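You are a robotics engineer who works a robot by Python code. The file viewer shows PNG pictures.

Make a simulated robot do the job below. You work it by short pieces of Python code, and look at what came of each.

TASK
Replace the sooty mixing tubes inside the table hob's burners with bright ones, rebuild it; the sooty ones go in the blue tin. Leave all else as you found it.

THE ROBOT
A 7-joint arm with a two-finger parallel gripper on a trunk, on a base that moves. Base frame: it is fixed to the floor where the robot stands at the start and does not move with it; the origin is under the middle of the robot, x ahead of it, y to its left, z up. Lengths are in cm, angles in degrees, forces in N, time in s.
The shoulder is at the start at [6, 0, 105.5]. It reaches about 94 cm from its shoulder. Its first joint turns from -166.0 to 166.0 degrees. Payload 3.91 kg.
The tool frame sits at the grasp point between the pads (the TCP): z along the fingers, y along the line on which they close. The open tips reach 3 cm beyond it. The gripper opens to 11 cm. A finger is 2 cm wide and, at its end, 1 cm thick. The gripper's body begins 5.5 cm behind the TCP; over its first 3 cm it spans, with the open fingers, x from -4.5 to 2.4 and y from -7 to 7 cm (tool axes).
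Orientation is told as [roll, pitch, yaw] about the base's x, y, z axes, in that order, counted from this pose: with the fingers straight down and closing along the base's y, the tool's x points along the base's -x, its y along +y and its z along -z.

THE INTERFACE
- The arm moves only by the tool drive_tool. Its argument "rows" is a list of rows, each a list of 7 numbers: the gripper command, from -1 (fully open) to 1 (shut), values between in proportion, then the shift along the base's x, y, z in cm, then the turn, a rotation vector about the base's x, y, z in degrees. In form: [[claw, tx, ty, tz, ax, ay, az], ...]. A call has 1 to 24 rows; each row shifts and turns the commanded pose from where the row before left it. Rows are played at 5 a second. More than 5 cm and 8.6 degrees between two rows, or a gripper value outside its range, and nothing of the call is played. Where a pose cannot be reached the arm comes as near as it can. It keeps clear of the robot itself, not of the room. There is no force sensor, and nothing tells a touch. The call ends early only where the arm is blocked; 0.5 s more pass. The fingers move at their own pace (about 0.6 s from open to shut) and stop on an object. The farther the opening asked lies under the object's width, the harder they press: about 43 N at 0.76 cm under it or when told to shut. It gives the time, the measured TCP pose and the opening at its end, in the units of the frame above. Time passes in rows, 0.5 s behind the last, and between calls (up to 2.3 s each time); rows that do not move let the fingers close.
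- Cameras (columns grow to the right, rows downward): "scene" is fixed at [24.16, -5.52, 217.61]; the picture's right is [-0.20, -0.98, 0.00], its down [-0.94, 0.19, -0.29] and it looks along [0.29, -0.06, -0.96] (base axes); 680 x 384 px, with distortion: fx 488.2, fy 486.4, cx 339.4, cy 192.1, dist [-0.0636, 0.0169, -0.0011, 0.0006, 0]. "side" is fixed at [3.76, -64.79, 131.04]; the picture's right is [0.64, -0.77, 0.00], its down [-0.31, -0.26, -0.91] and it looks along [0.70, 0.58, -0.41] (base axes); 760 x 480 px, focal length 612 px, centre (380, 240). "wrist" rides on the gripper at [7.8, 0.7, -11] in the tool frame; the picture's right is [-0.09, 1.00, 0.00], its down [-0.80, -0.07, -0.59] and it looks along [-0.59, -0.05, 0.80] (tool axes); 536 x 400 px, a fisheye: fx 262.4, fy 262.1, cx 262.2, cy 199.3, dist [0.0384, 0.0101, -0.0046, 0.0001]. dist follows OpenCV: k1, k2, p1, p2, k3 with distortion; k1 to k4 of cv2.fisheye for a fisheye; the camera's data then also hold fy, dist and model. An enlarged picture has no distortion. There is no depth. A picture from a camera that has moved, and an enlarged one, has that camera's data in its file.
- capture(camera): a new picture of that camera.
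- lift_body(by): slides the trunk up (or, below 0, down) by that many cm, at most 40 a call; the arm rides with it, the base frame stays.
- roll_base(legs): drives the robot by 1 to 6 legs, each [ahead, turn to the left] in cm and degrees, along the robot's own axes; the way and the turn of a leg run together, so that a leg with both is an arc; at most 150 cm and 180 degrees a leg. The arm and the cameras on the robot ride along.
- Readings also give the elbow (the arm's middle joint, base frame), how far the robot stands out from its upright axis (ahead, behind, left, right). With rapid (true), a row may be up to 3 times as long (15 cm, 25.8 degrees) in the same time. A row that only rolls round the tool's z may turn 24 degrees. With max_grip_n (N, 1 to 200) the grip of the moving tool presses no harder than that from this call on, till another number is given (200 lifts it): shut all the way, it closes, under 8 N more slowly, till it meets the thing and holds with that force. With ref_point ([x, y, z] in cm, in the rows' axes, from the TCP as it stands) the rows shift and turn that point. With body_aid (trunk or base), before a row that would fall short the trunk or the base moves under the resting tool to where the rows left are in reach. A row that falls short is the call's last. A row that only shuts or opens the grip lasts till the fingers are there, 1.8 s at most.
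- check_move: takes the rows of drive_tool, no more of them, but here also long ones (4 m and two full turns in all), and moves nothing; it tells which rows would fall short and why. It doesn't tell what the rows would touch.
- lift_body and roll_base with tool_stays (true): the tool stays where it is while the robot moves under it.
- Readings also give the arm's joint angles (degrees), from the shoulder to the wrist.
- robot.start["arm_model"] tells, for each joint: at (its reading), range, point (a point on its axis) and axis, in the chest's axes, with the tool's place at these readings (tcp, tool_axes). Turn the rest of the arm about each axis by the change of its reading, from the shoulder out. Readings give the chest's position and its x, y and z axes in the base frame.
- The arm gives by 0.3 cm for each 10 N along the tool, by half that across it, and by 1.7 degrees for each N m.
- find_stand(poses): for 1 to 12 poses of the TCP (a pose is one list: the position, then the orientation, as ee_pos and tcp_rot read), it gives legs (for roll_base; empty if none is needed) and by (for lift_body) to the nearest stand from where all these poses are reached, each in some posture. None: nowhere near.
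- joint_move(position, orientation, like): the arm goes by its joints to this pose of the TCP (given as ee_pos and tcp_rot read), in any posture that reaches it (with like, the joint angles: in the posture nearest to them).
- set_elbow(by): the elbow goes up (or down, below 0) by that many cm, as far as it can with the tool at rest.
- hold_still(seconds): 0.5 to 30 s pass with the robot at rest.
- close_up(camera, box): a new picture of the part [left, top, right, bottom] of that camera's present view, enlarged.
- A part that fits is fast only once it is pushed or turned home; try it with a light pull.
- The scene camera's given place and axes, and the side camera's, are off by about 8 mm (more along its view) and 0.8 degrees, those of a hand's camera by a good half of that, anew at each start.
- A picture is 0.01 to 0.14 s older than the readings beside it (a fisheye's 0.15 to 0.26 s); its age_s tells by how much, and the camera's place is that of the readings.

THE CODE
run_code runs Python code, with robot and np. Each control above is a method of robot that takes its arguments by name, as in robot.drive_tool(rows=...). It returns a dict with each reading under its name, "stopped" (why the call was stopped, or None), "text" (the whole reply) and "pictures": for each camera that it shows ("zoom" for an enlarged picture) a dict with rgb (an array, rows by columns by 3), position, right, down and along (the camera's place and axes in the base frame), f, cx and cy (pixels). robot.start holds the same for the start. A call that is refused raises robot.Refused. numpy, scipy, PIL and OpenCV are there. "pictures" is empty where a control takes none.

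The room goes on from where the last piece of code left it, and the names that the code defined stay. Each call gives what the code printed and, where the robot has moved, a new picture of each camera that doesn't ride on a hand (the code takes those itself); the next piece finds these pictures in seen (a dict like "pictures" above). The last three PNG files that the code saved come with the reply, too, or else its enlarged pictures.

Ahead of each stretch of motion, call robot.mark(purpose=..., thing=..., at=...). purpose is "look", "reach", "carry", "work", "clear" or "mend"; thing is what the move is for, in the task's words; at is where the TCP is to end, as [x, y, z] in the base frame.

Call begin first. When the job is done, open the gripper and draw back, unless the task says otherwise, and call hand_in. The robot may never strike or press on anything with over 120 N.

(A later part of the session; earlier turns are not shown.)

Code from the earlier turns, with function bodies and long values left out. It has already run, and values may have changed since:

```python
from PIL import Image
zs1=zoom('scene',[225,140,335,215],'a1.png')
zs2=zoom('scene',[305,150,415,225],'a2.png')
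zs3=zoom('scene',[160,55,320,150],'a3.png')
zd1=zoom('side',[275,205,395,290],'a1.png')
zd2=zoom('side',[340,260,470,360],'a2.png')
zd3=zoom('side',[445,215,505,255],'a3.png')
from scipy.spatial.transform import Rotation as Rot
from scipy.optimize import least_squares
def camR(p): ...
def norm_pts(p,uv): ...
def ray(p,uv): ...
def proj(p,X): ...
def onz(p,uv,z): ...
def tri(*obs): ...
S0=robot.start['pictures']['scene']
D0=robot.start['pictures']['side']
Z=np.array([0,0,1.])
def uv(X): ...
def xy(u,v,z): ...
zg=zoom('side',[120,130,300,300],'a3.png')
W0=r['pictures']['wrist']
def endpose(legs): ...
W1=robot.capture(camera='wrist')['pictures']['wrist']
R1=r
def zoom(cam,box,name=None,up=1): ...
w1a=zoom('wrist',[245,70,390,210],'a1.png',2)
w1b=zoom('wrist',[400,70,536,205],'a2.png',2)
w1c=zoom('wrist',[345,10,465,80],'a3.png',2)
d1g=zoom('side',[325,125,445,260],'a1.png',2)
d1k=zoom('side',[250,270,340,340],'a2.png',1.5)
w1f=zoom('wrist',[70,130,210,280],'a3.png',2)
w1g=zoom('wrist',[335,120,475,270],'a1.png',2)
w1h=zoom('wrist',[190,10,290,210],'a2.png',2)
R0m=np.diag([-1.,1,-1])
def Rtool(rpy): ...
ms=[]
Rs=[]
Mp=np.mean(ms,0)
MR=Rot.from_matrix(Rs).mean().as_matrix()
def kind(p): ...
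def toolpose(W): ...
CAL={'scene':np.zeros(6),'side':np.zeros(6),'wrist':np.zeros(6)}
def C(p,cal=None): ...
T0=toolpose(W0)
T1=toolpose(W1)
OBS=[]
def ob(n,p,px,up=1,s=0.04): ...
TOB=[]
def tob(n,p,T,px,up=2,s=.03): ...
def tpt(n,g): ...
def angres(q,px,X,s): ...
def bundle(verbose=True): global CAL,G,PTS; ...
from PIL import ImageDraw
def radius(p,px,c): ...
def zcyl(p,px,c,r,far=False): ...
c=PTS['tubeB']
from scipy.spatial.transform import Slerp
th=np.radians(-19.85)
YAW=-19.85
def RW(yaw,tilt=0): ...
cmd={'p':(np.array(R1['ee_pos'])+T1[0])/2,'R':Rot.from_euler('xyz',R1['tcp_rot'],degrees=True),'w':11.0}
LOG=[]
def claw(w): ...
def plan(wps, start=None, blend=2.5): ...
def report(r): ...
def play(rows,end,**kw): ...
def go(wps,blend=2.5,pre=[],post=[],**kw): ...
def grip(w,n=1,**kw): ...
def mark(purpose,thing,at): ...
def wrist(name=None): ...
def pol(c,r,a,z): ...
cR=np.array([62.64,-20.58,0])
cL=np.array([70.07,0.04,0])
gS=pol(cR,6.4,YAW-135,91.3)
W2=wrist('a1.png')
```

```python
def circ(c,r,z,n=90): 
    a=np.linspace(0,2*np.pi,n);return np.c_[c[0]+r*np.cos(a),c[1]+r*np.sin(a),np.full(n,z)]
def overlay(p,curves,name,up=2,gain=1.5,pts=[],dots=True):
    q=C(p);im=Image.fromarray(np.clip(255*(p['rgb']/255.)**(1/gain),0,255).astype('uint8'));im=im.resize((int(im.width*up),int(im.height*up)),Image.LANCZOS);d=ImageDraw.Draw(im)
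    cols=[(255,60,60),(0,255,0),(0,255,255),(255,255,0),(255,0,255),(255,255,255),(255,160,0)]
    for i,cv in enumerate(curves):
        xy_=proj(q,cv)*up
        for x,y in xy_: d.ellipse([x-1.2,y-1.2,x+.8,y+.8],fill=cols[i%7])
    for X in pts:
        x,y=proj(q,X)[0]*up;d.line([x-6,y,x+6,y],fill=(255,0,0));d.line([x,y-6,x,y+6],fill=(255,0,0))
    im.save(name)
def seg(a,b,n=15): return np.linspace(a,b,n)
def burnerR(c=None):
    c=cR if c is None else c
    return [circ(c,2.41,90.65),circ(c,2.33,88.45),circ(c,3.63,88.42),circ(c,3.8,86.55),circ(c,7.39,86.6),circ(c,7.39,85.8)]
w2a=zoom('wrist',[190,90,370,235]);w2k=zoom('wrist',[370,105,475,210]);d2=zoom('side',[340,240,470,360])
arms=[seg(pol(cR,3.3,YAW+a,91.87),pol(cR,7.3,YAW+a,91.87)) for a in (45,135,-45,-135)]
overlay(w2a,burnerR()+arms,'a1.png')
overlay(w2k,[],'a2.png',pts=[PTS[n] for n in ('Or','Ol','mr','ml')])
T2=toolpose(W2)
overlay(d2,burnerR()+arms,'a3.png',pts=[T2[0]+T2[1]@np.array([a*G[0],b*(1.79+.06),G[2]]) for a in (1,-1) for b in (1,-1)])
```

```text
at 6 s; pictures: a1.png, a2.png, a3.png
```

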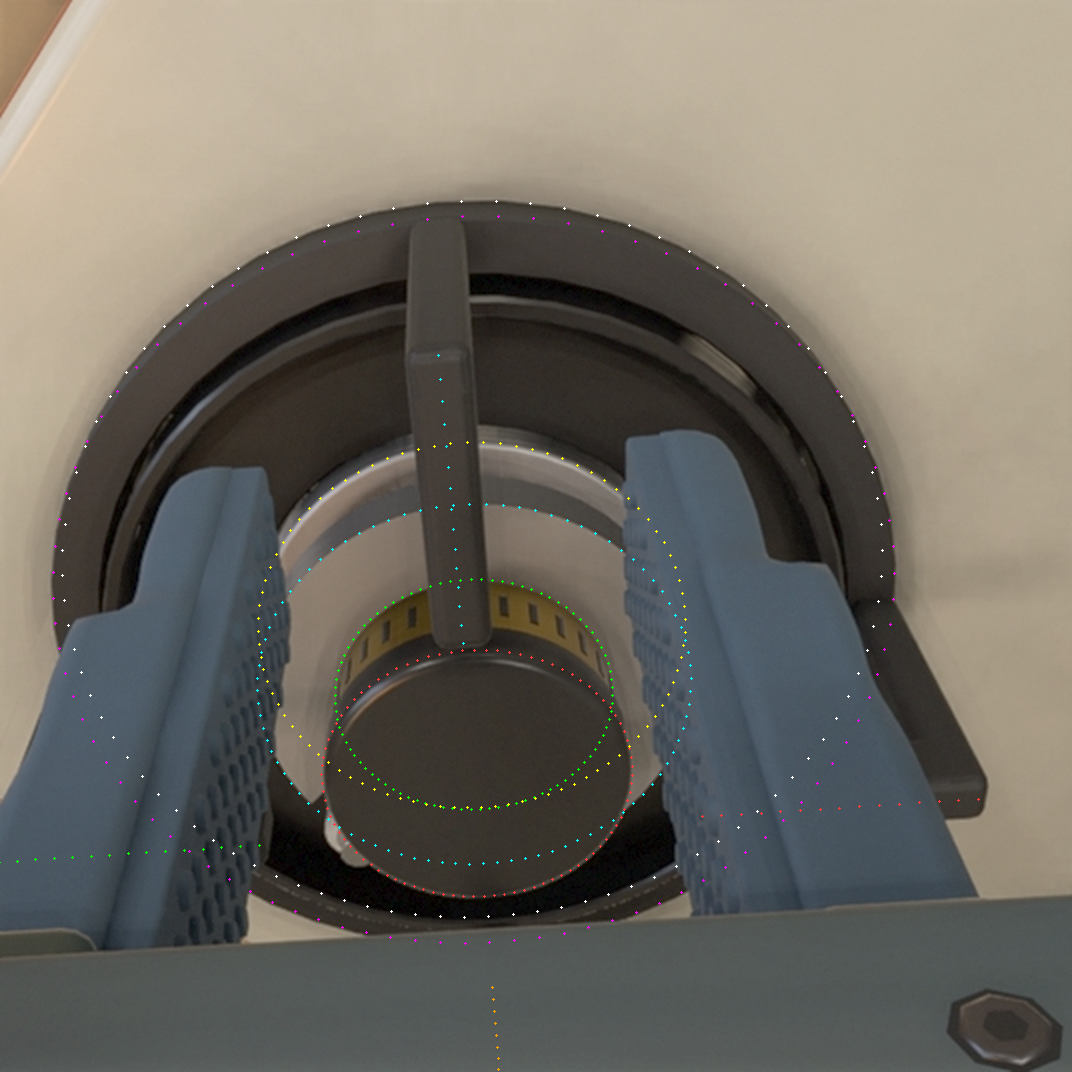

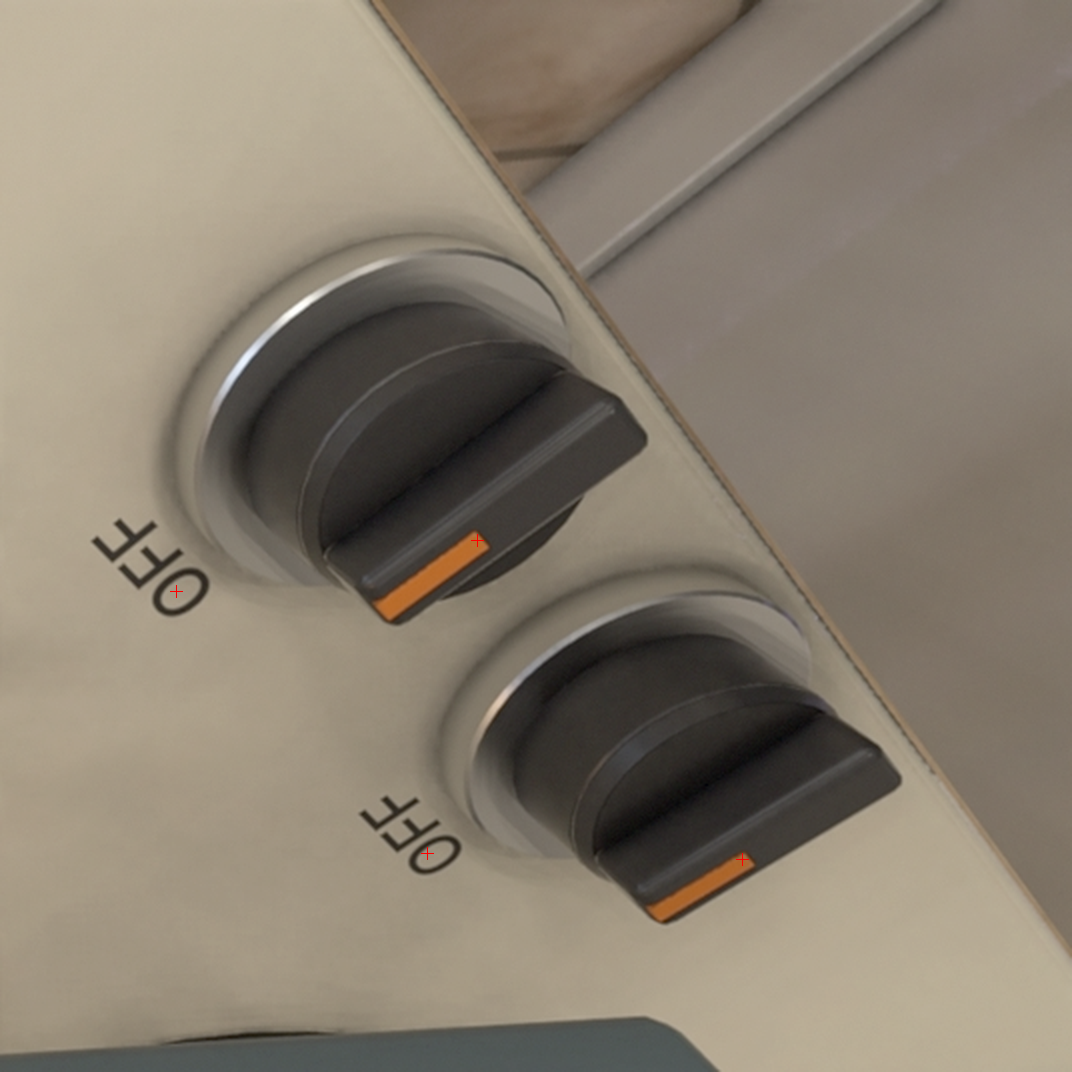

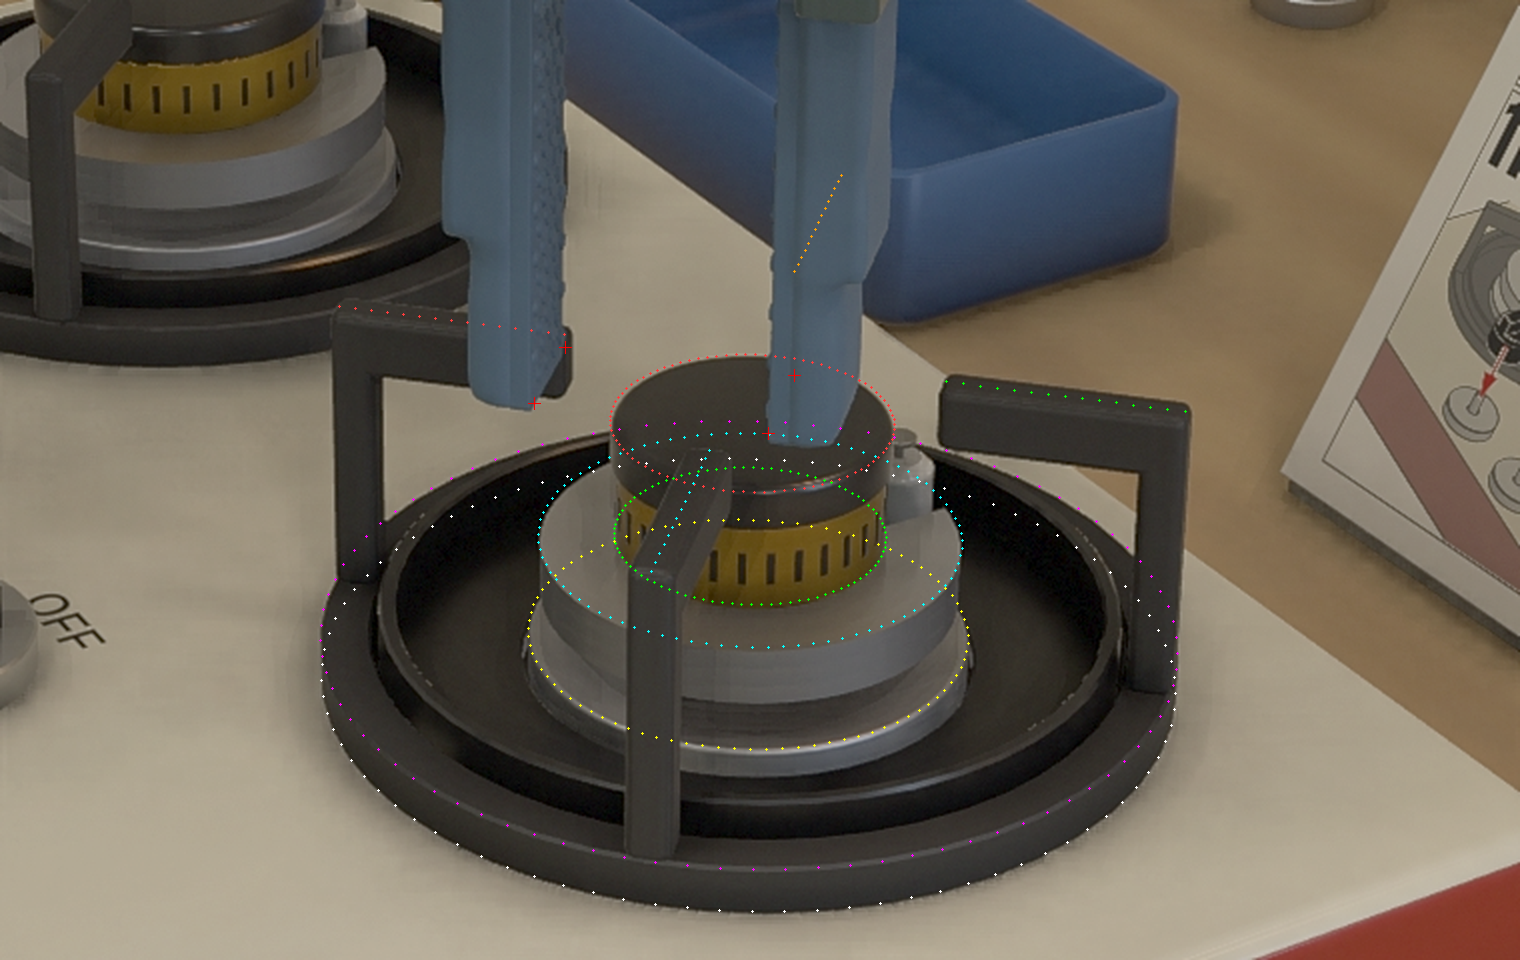

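```python
r=go([(gS,None,None,3)])
r=grip(0)
Wg=wrist();wg=zoom('wrist',[170,60,390,240])
mark('carry','right pan support',xy(72,-24,85.3)+(gS-cR)*[1,1,0])
r=go([(gS+[0,0,2.0],None,None,.7)])
Wl=wrist();wl=zoom('wrist',[170,60,390,240]);dl=zoom('side',[340,240,470,360])
def ringc(c,r,dz=0): return [circ(c,r,86.6+dz),circ(c,r,85.8+dz)]
overlay(wg,ringc(cR,7.39),'a1.png',up=1.5);overlay(wl,ringc(cR,7.39,2),'a2.png',up=1.5);overlay(dl,ringc(cR,7.39,2),'a3.png',up=1.5)
```

```text
code16:29: RuntimeWarning: divide by zero encountered in divide
  T=np.r_[0,np.cumsum(ds/((v[1:]+v[:-1])/2))];N=int(np.ceil(T[-1]))
Traceback (most recent call last):
  File "code18", line 2, in <module>
    r=go([(gS,None,None,3)])
  File "code16", line 46, in go
    rows,end=plan(wps,blend=blend)
             ~~~~^^^^^^^^^^^^^^^^^
  File "code16", line 29, in plan
    T=np.r_[0,np.cumsum(ds/((v[1:]+v[:-1])/2))];N=int(np.ceil(T[-1]))
                                                  ~~~^^^^^^^^^^^^^^^^
OverflowError: cannot convert float infinity to integer
at 6 s; pictures: none, as the robot has not moved
```

```python
_plan=plan
def plan(wps,start=None,blend=2.5): return _plan([(p,R,w,float(s)) for p,R,w,s in wps],start,blend)
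r=go([(gS,None,None,3)])
r=grip(0)
Wg=wrist();wg=zoom('wrist',[170,60,390,240])
mark('carry','right pan support',xy(72,-24,85.3)+(gS-cR)*[1,1,0]-[0,0,0])
r=go([(gS+[0,0,2.0],None,None,.7)])
Wl=wrist();wl=zoom('wrist',[170,60,390,240]);dl=zoom('side',[340,240,470,360])
def ringc(c,r,dz=0): return [circ(c,r,86.6+dz),circ(c,r,85.8+dz)]
overlay(wg,ringc(cR,7.39),'a1.png',up=1.5);overlay(wl,ringc(cR,7.39,2),'a2.png',up=1.5);overlay(dl,ringc(cR,7.39,2),'a3.png',up=1.5)
```

```text
t 7.0 pos [56.77, -23.51, 91.36] rot [0.1, 0.0, 25.0] w 3.58 err [-0.08 -0.21  0.06] [ 0.09  0.04 -0.15] q [22.0, 17.6, -4.2, 133.2, 2.9, 29.3, -74.2] chest z 105.52 
t 7.6 pos [56.69, -23.43, 91.44] rot [0.1, -0.2, 25.1] w 0.77 err [-0.16 -0.13  0.14] [ 0.18 -0.14 -0.05] q [22.0, 17.4, -4.2, 133.2, 2.9, 29.4, -74.3] chest z 105.53 
t 8.7 pos [56.59, -23.29, 93.55] rot [0.2, 0.2, 25.1] w 0.81 err [-0.26  0.01  0.25] [ 0.1   0.27 -0.05] q [21.3, 14.4, -4.5, 132.7, 1.9, 33.2, -73.1] chest z 105.52
at 9 s; pictures: scene, side, a1.png, a2.png, a3.png
```

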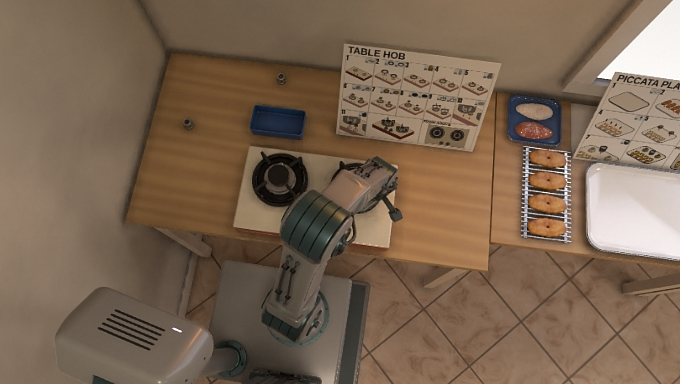

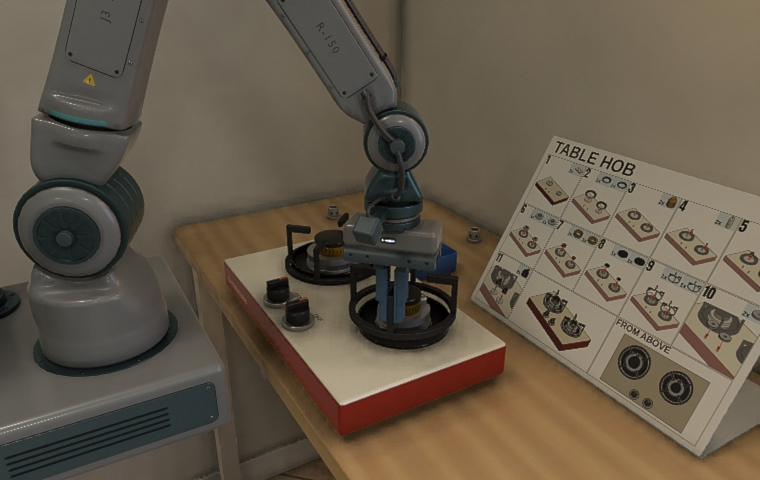

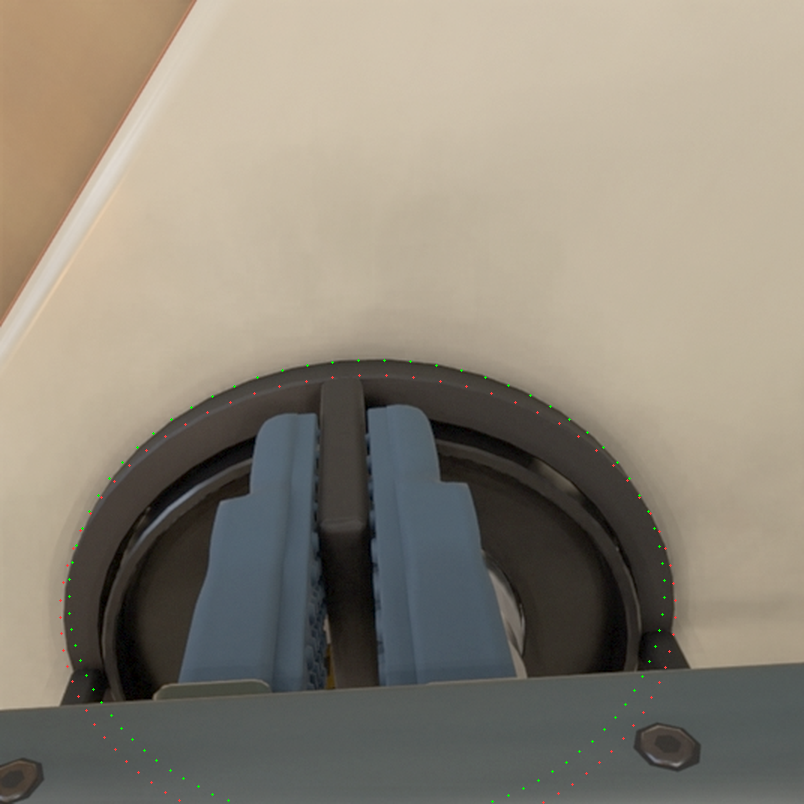

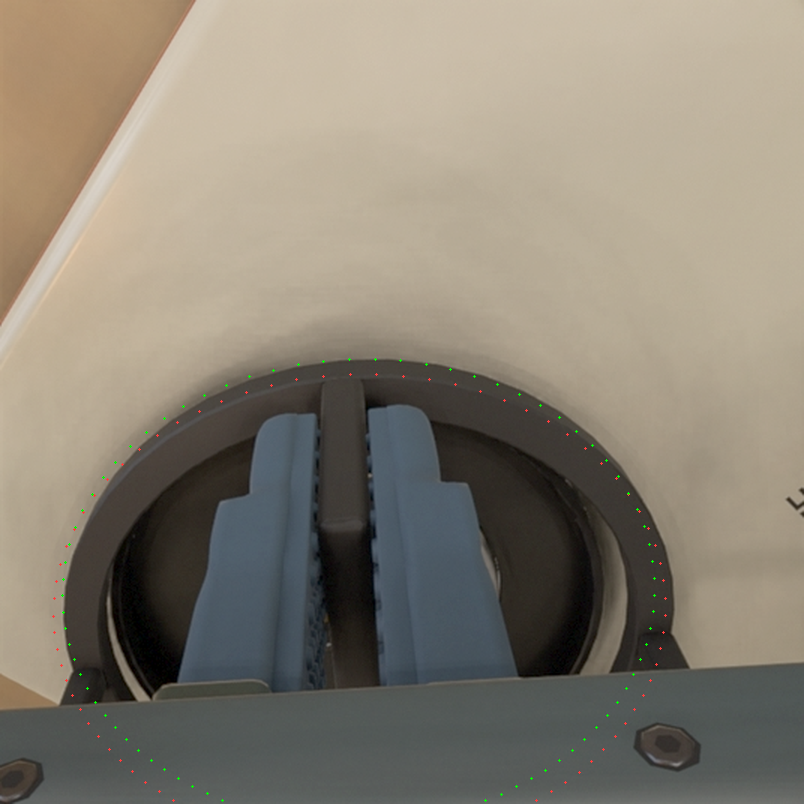

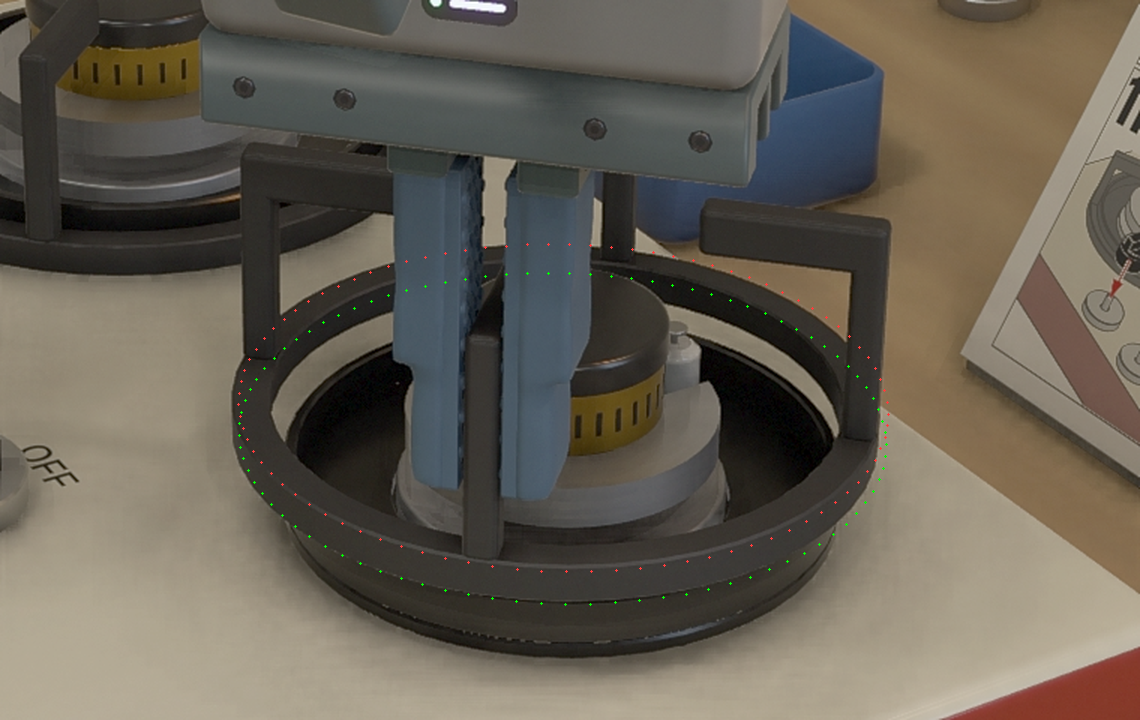

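```python
print(toolpose(Wg)[0],toolpose(Wl)[0])
cS=C(S0);cD=C(D0)
for k,px,z in [('tFL',(126,221),79.8),('tFR',(488,270),79.8),('tBL',(171,53),79.8),('tBR',(496,93),79.8),('sheetL',(336,134),79.8),('sheetR',(473,152),79.8),('hobFL',(233.5,226),85.8),('hobBL',(248,146),85.8),('hobBR',(398,165),85.8),('hobFR',(390,247),85.8)]:
    X=onz(cS,px,z);print(k,X,uv(X))
print(uv(onz(C(d2),(645,246),79.8)),uv(onz(cD,(701,458),79.8)))
print('sheet top L',uv(tri((cS,(344.5,43)),(cD,(554,135)))[0]))
print('sheet corner',tri((C(d2),(641,236)),(C(w1g),(106/2,659/2))))
print('tin',[uv(onz(C(zs3),px,83.3)) for px in [(401,205),(605,229),(590,328),(383,297)]])
print('tin corner',tri((C(zs3),(384,294)),(C(d1g),(707/2,763/2)),(C(w1g),(1024/2,590/2))))
print('cR',uv(cR),'cL',uv(cL),'A',uv(PTS['tubeA']),'B',uv(PTS['tubeB']))
```

```text
[ 56.799 -23.301  91.178] [ 56.742 -23.14   93.322]
tFL [69.078 46.813 79.8  ] [49.078 67.488 79.8  ]
tFR [ 33.326 -52.689  79.8  ] [ 49.237 -38.242  79.8  ]
tBL [122.785  27.658  79.8  ] [106.098  67.707  79.8  ]
tBR [ 86.908 -71.999  79.8  ] [106.192 -38.211  79.8  ]
sheetL [ 83.35  -19.081  79.8  ] [84.877 10.356 79.8  ]
sheetR [ 68.958 -58.808  79.8  ] [ 84.829 -31.899  79.8  ]
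hobFL [59.523 15.075 85.8  ] [50.867 34.391 85.8  ]
hobBL [82.367  7.37  85.8  ] [74.971 34.9   85.8  ]
hobBR [ 67.603 -33.979  85.8  ] [75.124 -9.005 85.8  ]
hobFR [ 44.785 -25.987  85.8  ] [50.948 -9.236 85.8  ]
[84.794 10.263 79.8  ] [ 85.07 -31.55  79.8 ]
sheet top L [ 99.606  10.264 106.388]
sheet corner (array([ 83.192, -18.964,  80.256]), [0.03, 0.03])
tin [array([89.444, 36.106, 83.3  ]), array([89.625, 20.33 , 83.3  ]), array([81.375, 20.182, 83.3  ]), array([81.709, 36.033, 83.3  ])]
tin corner (array([89.017,  6.107, 83.65 ]), [0.16, 0.13, 0.03])
cR [65.906  1.913  0.   ] cL [65.893 23.831  0.   ] A [81.671 55.895 82.382] B [101.075  30.143  82.294]
at 9 s; pictures: none, as the robot has not moved
```

```python
def tp():
    W=wrist();p,Rt=toolpose(W);return p,Rot.from_matrix(Rt@R0m),W
def show_tp():
    p,R,W=tp();print('   cam pose',p.round(2),'err',(p-cmd['p']).round(2),(R*cmd['R'].inv()).as_rotvec(degrees=True).round(2));return p,R,W
REC={'supR':{'home':gS.copy(),'grip_true':toolpose(Wg)}}
offS=(gS-cR)*[1,1,0]
pS=xy(73.5,-25,85.3)+offS
REC['supR']['lay']=pS
mark('carry','right pan support',pS)
r=go([(gS+[0,0,8],None,None,3),(pS+[0,0,13],None,None,4),(pS+[0,0,1.2],None,None,3.5),(pS,None,None,.6)],blend=3)
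p,R,W=show_tp()
w=zoom('wrist',[170,60,390,240]);d=zoom('side',[460,320,660,460])
cS_=xy(73.5,-25,0)
overlay(w,ringc(cS_,7.39,-6),'a1.png',up=1.5);overlay(d,ringc(cS_,7.39,-6),'a2.png',up=1.5)
```

```text
t 12.3 pos [54.79, -51.33, 85.5] rot [0.1, 0.0, 25.0] w 0.81 err [-0.06 -0.14  0.2 ] [ 0.09  0.04 -0.15] q [42.3, 47.9, -6.2, 87.5, 6.6, 45.0, -97.0] chest z 105.52 
   cam pose [ 54.89 -51.33  85.37] err [ 0.04 -0.14  0.07] [ 0.08  0.05 -0.02]
at 12 s; pictures: scene, side, a1.png, a2.png
```

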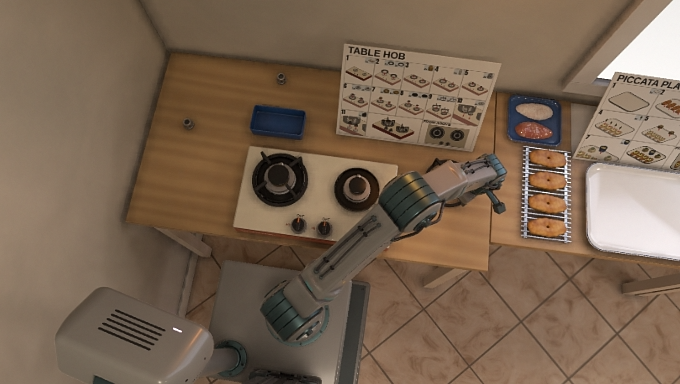

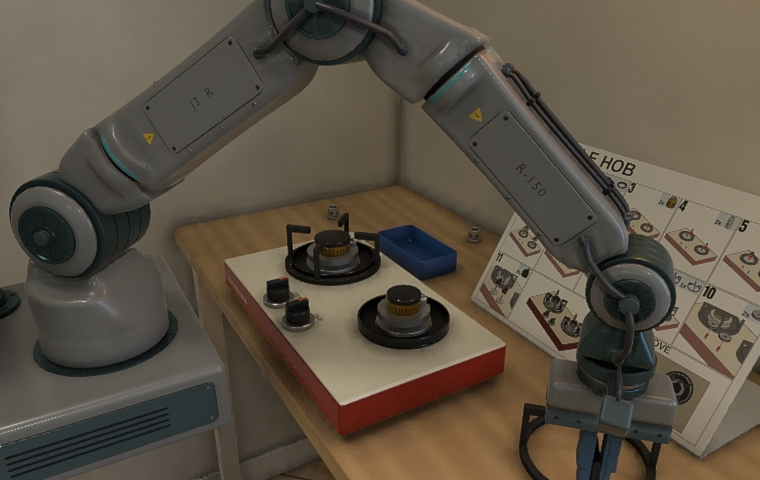

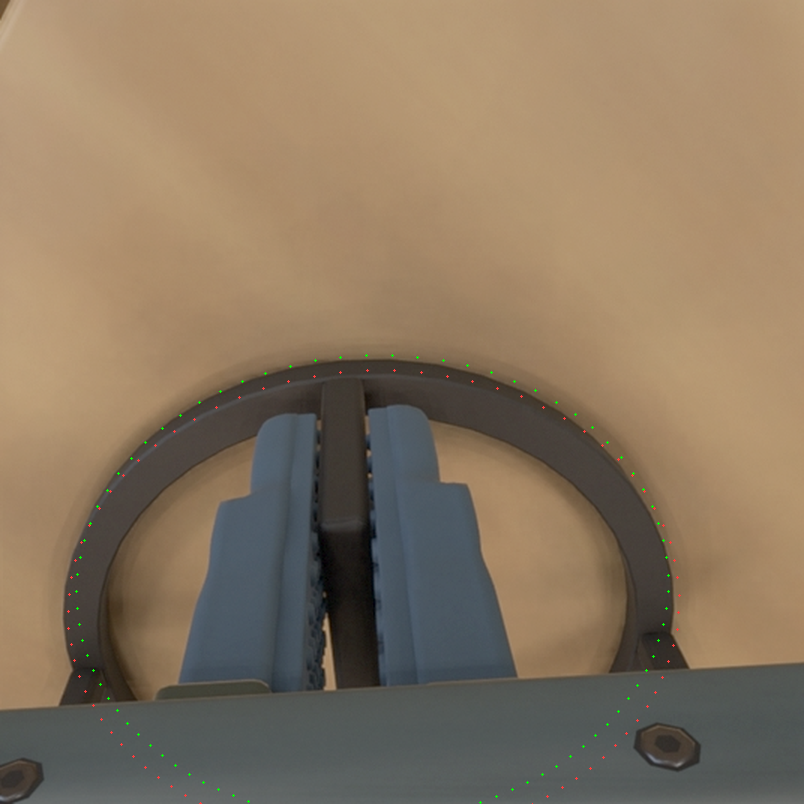

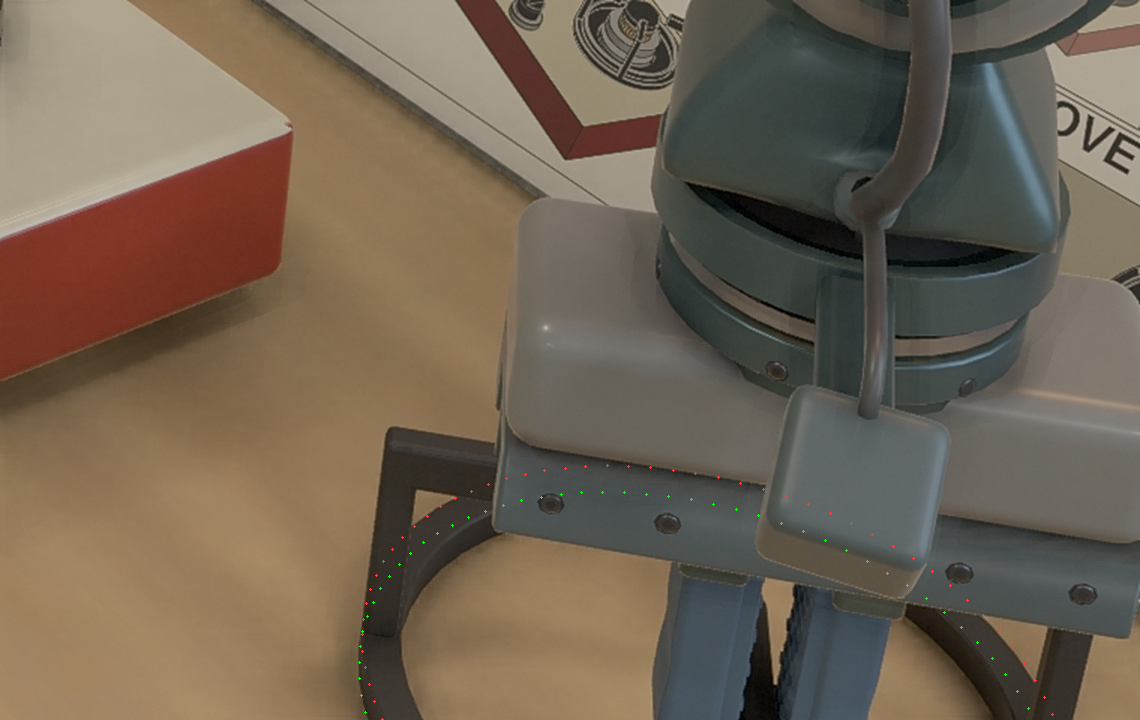

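```python
pS=pS-[0,0,.25];REC['supR']['lay']=pS
r=go([(pS,None,None,.4)])
p,R,W=show_tp();REC['supR']['lay_true']=(p,R)
w=zoom('wrist',[170,60,390,240])
overlay(w,ringc(cS_,7.39,-6),'a1.png',up=1.5)
```

```text
t 12.9 pos [54.73, -51.27, 85.52] rot [0.1, -0.2, 25.1] w 0.81 err [-0.12 -0.08  0.47] [ 0.18 -0.14 -0.05] q [42.5, 47.9, -6.1, 87.7, 6.7, 44.8, -97.2] chest z 105.53 
   cam pose [ 54.73 -51.11  85.25] err [-0.12  0.08  0.2 ] [ 0.05 -0.21 -0.03]
at 13 s; pictures: scene, side, a1.png
```

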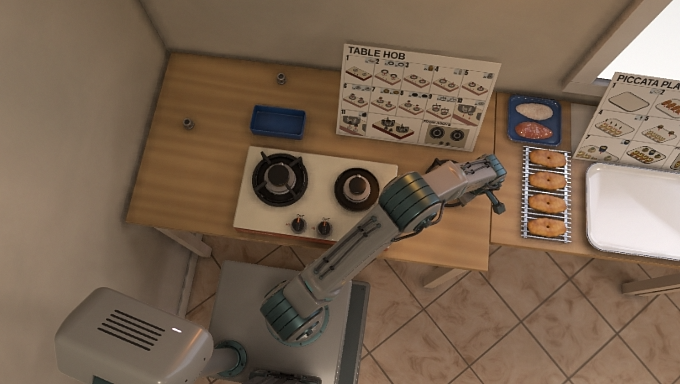

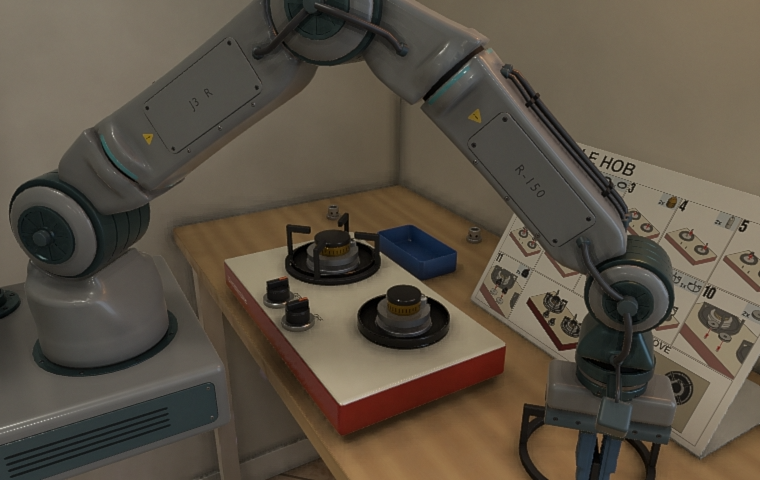

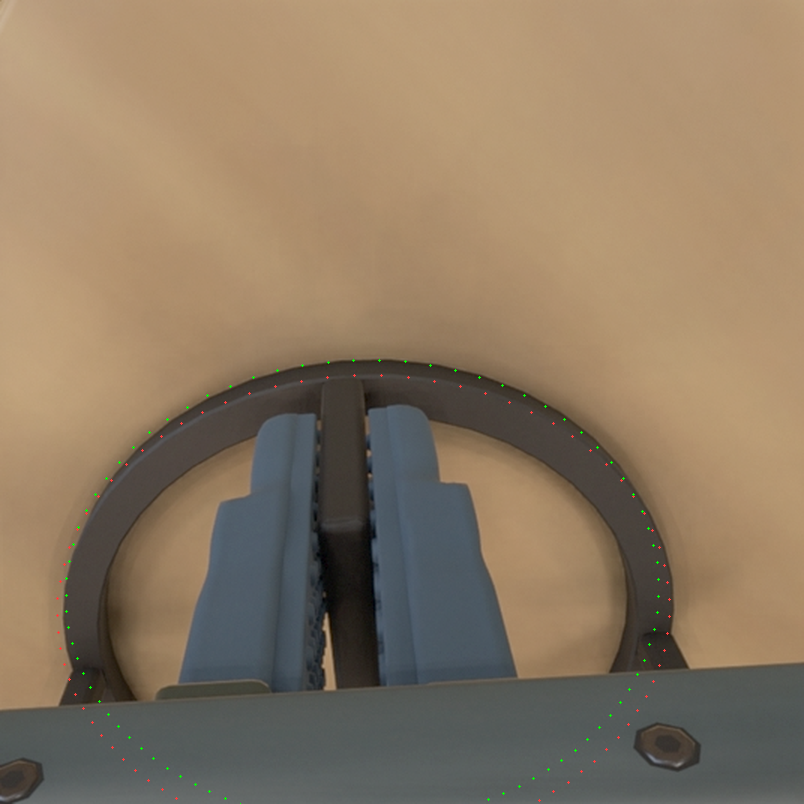

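```python
mark('clear','right pan support',pS+[0,0,6])
r=grip(3.6)
gC=np.array([cR[0],cR[1],93.05])
mark('reach','right burner cap',gC)
r=go([(pS+[0,0,7],None,3.6,3.5),(pS+(gC-pS)*[.25,.25,0]+[0,0,12.5],RW(YAW+33),4.5,4),(gC+[0,0,4.5],RW(YAW),7,4),(gC,None,None,1.5)],blend=3)
p,R,W=show_tp()
w=zoom('wrist',[170,60,390,240]);d=zoom('side',[350,260,460,345])
def tips(p,R,wd): return [p+R.as_matrix()@R0m@np.array([a*G[0],b*(wd/2+.06),G[2]]) for a in (1,-1) for b in (1,-1)]
overlay(w,burnerR()[:4],'a1.png',up=2);overlay(d,burnerR()[:4],'a2.png',up=1.5,pts=tips(p,R,r['grip_width']))
```

```text
t 13.6 pos [54.67, -51.21, 85.16] rot [0.2, 0.1, 25.2] w 3.6 err [-0.18 -0.02  0.11] [0.14 0.18 0.05] q [42.3, 48.2, -6.3, 87.6, 6.5, 44.7, -97.0] chest z 105.52 
t 17.3 pos [62.47, -20.45, 93.23] rot [0.3, -0.1, -20.1] w 6.99 err [-0.17  0.13  0.18] [ 0.25 -0.2  -0.25] q [5.0, 17.8, -12.7, 128.4, 7.4, 34.5, -23.8] chest z 105.55 
   cam pose [ 62.69 -20.54  93.12] err [0.05 0.04 0.07] [ 0.29 -0.13 -0.2 ]
at 17 s; pictures: scene, side, a1.png, a2.png
```

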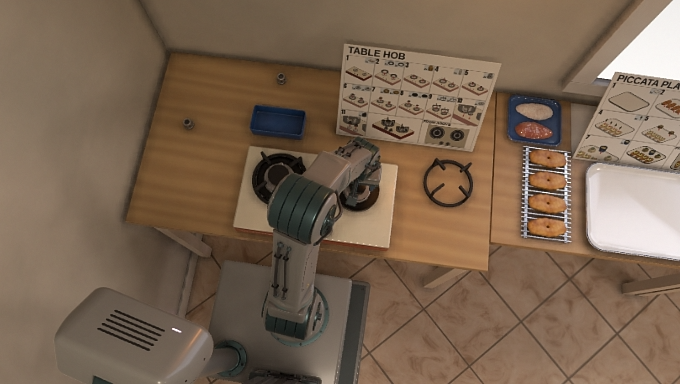

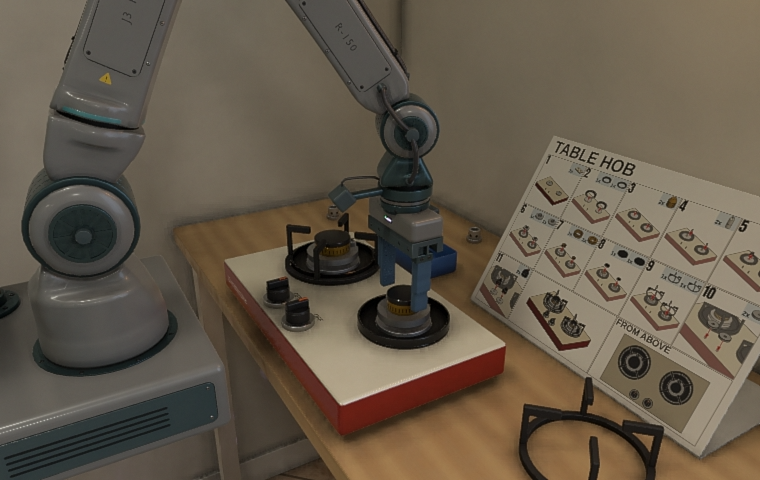

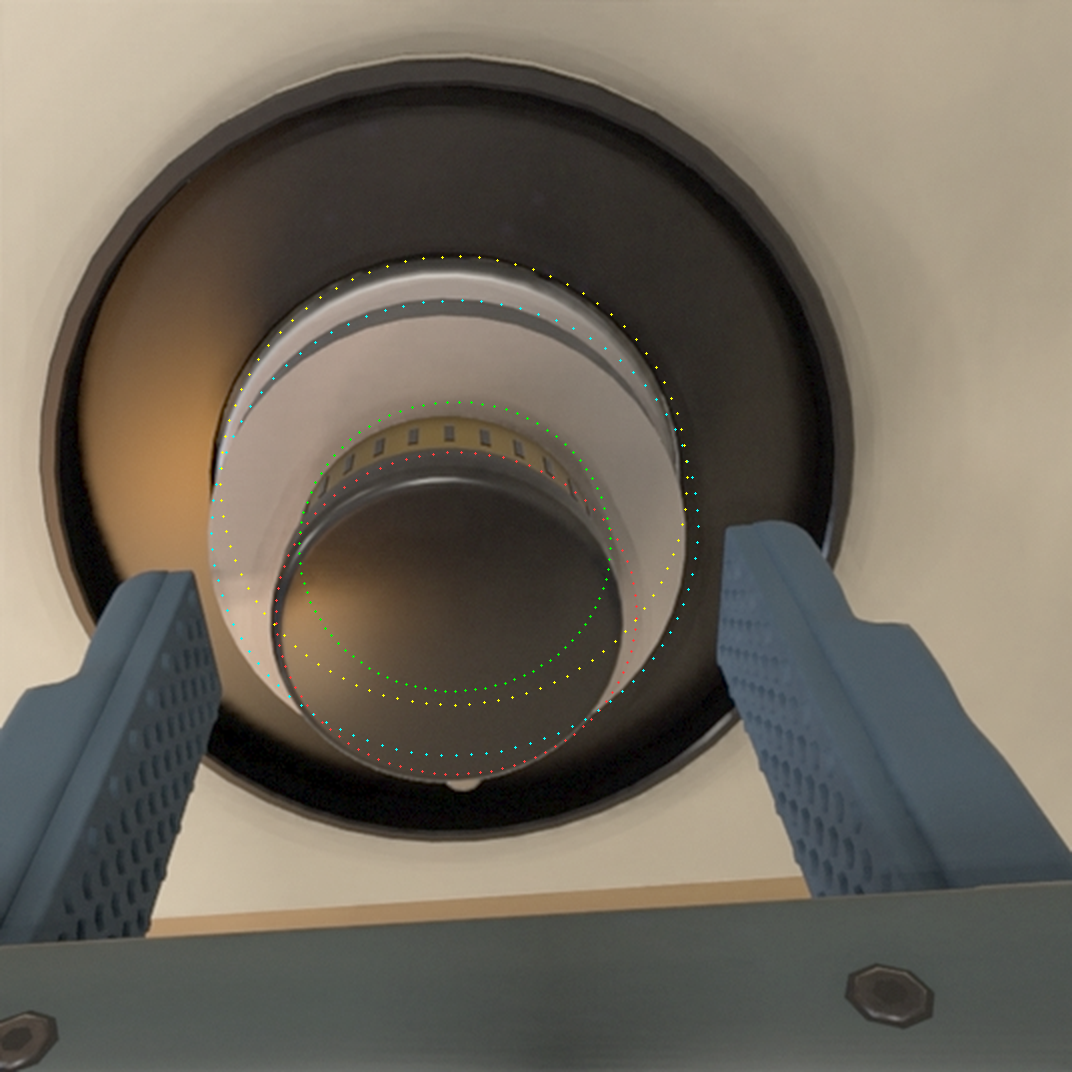

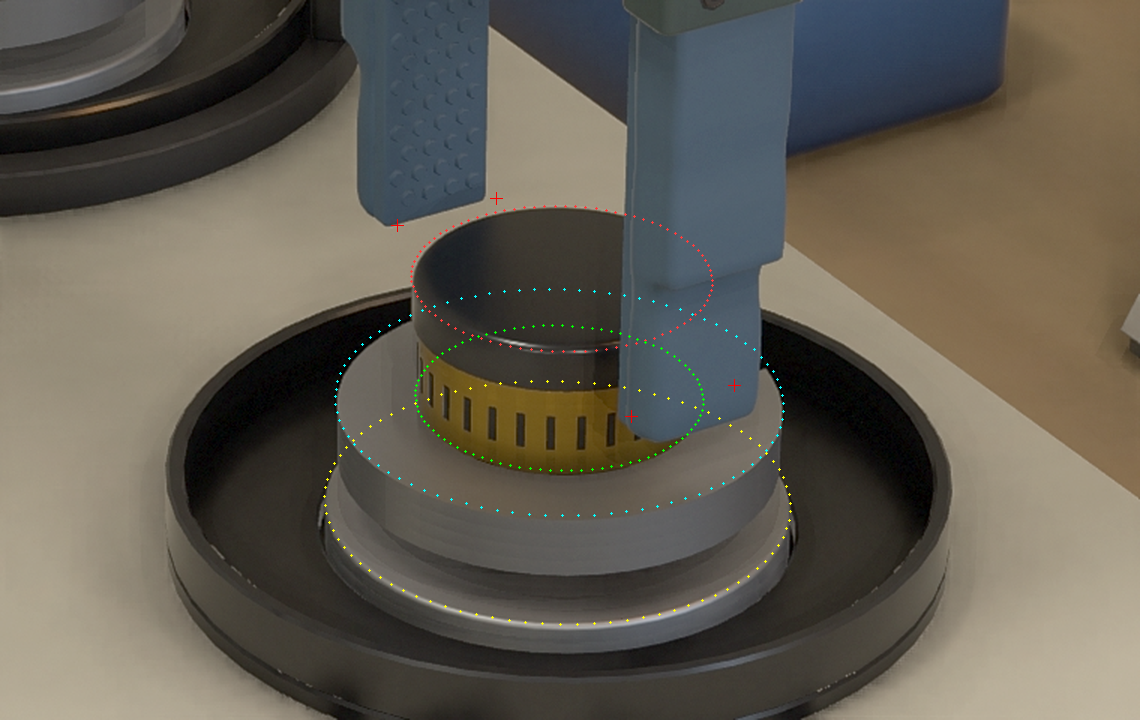

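```python
from scipy.ndimage import map_coordinates,gaussian_filter
def edges(p,q,c,r,z,angs,pol_,rng,img):
    a=np.radians(angs+YAW);X=np.c_[c[0]+r*np.cos(a),c[1]+r*np.sin(a),np.full(len(a),z)]
    P0=proj(q,X);Tn=proj(q,X+.01*np.c_[-np.sin(a),np.cos(a),0*a])-P0;Tn/=np.linalg.norm(Tn,axis=1)[:,None]
    N=np.c_[Tn[:,1],-Tn[:,0]];Ro=proj(q,X+.01*np.c_[np.cos(a),np.sin(a),0*a])-P0;N*=np.sign((N*Ro).sum(1))[:,None]
    sc=q['f']/np.mean((X-q['position'])@camR(q)[:,2]);s=np.arange(-rng*sc,rng*sc,.25)
    prof=0
    for t in (-1.5,0,1.5):
        Q=P0[:,None]+N[:,None]*s[None,:,None]+Tn[:,None]*t
        prof=prof+map_coordinates(img,[Q[...,1]-.5,Q[...,0]-.5],order=1,mode='nearest')/3
    g=np.gradient(prof,axis=1)*4;g=np.abs(g) if pol_==0 else g*pol_
    k=g.argmax(1);ok=(k>0)&(k<len(s)-1)&(g.max(1)>1.0)&(P0[:,0]>3)&(P0[:,0]<img.shape[1]-3)&(P0[:,1]>3)&(P0[:,1]<img.shape[0]-3)
    return a[ok],(P0+N*s[k][:,None])[ok],N[ok],sc
def A(*rs,st=4): return np.concatenate([np.arange(a,b+.1,st) for a,b in rs])
def fit(p,c,circs,freez=True,name=None,rngs=(.35,.15,.08),freer=False,up=2):
    # circs: (r,z,angles from the hob's back, polarity); returns the shift of the centre
    q=C(p);img=gaussian_filter(255*(p['rgb'].astype(float).mean(2)/255)**.7,.8);x=np.zeros(3+len(circs))
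    for rng in rngs:
        E=[edges(p,q,np.array(c[:2])+x[:2],r+x[3+i],z+x[2],an,po,rng,img) for i,(r,z,an,po) in enumerate(circs)]
        def f(x):
            out=[]
            for i,((r,z,_,_),(a,P,N,sc)) in enumerate(zip(circs,E)):
                if len(a)==0: continue
                X=np.c_[c[0]+x[0]+(r+x[3+i])*np.cos(a),c[1]+x[1]+(r+x[3+i])*np.sin(a),np.full(len(a),z+x[2])]
                out.append(((proj(q,X)-P)*N).sum(1)/sc)
            return np.concatenate(out+[x[2:3]*(1e-3 if freez else 100),x[3:]*(1e-3 if freer else 100)])
        s=least_squares(f,x,loss='cauchy',f_scale=.015) if (freez and freer) else least_squares(lambda y:f(y*msk(freez,freer,len(x))),x,loss='cauchy',f_scale=.015)
        x=s.x*msk(freez,freer,len(x))
    rms=np.median(np.abs(s.fun[:-1-len(circs)]))
    if name:
        overlay(p,[circ(np.array(c[:2])+x[:2],r+x[3+i],z+x[2]) for i,(r,z,_,_) in enumerate(circs)],name,up=up)
        im=Image.open(name);d=ImageDraw.Draw(im)
        for a,P,N,sc in E:
            for u_,v_ in P*up: d.ellipse([u_-2.5,v_-2.5,u_+2.5,v_+2.5],outline=(255,255,255))
        im.save(name)
    return x,rms
def msk(fz,fr,n): return np.r_[1,1,fz*1.,np.ones(n-3)*fr]
def rel(p,c,x):
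    # where the tool truly is, given that the fitted thing is at c
    return toolpose(p)[0]-x[:3]
trayR=(6.43,87.25,A((-25,25),(75,140),(-140,-78)),1)
x,rms=fit(w,cR,[trayR,(3.63,88.42,A((45,125),(-125,-45)),-1),(2.41,90.6,A((-80,-15),(15,80)),0)],name='a1.png');print(x,rms,rel(w,cR,x),uv(rel(w,cR,x)-cmd['p']))
x,rms=fit(w,cR,[trayR,(3.63,88.42,A((45,125),(-125,-45)),-1),(2.41,90.6,A((-80,-15),(15,80)),0)],freez=False,freer=True);print(x,rms,uv(rel(w,cR,x)-cmd['p']))
wcapR=w
```

```text
[ 0.149 -0.209 -0.177  0.     0.     0.   ] 0.004835559067300853 [ 62.542 -20.33   93.3  ] [-0.177  0.202  0.25 ]
[ 0.079 -0.177  0.    -0.068 -0.045  0.03 ] 0.005757640378157083 [-0.1    0.196  0.074]
at 17 s; pictures: a1.png
```

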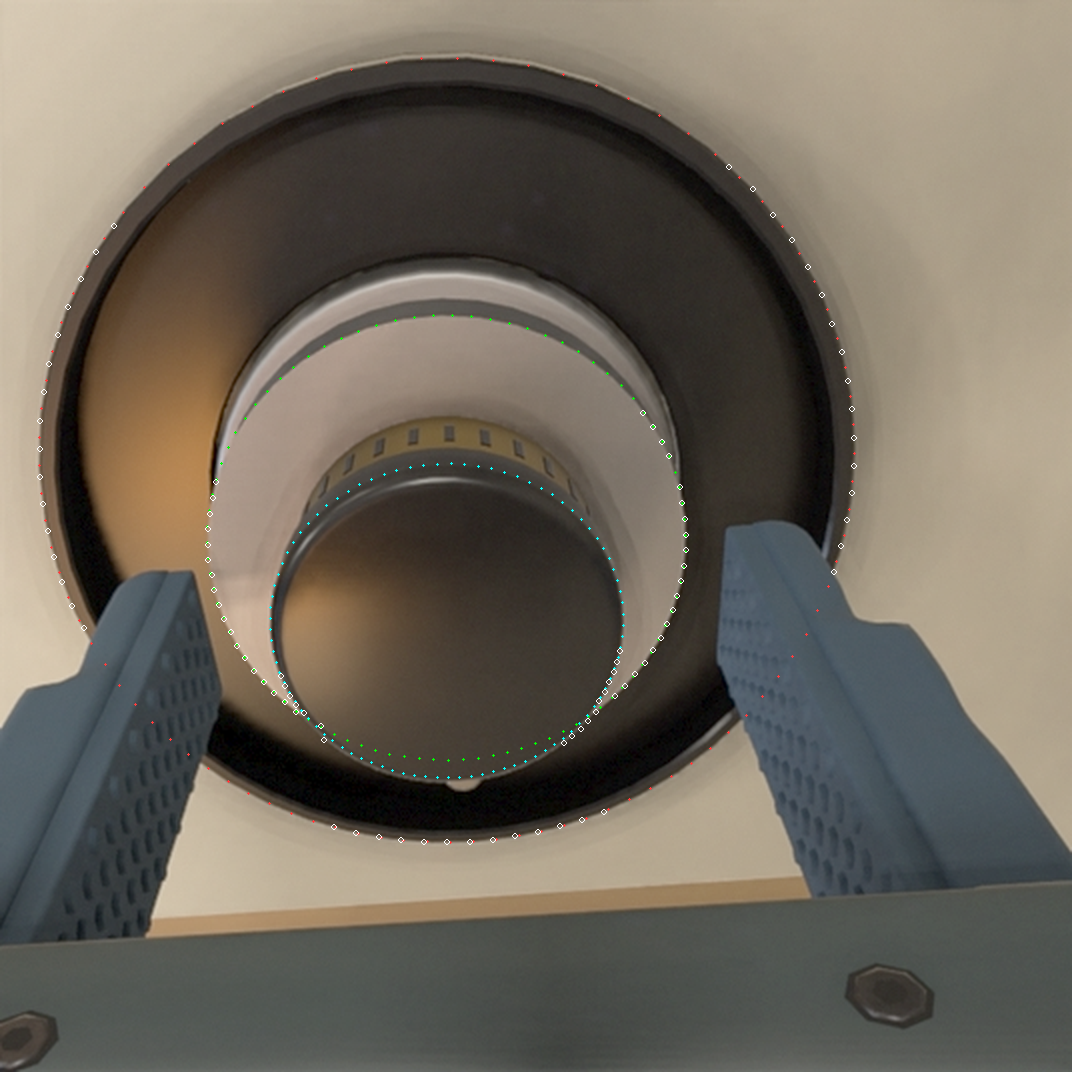

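```python
trayR=(6.39,87.25,A((-25,25),(75,140),(-140,-78)),1)
def where(c,circs,box=[170,60,390,240],name=None,**kw):
    p=zoom('wrist',box);x,rms=fit(p,c,circs,name=name,**kw);t=rel(p,c,x)
    print('   true',t.round(2),'true-cmd uvz',uv(t-cmd['p']).round(2),'rms',round(rms,3));return t,p
gC=gC+xy(.13,-.2,-.15)
r=go([(gC,None,6.0,.4)],post=[[1,0,0,0,0,0,0]],max_grip_n=18);cmd['w']=0
trayR2=(6.39,87.25,A((-25,25),(85,140),(-140,-85)),1)
t,w=where(cR,[trayR2],name='a1.png')
REC['capR']={'home':gC.copy(),'true':t,'pic':w,'w':r['grip_width']}
mark('carry','right burner cap',xy(56.5,-30,83))
r=go([(gC+[0,0,3.0],None,None,1.2)])
w2=zoom('wrist',[170,60,390,240],'a2.png',1.5);d=zoom('side',[350,250,460,335],'a3.png',1.5)
```

```text
t 19.0 pos [62.57, -20.79, 93.15] rot [0.3, 0.0, -20.1] w 4.73 err [-0.12  0.02  0.25] [ 0.28 -0.1  -0.25] q [5.5, 18.3, -12.6, 127.9, 7.6, 34.5, -24.3] chest z 105.55 
   true [ 62.68 -20.71  93.08] true-cmd uvz [-0.05  0.09  0.18] rms 0.007
t 20.0 pos [62.49, -20.67, 96.14] rot [0.4, -0.1, -20.2] w 4.73 err [-0.2   0.14  0.24] [ 0.34 -0.23 -0.35] q [4.6, 14.5, -13.4, 126.7, 5.8, 39.4, -22.6] chest z 105.55
at 20 s; pictures: scene, side, a1.png, a2.png, a3.png
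```

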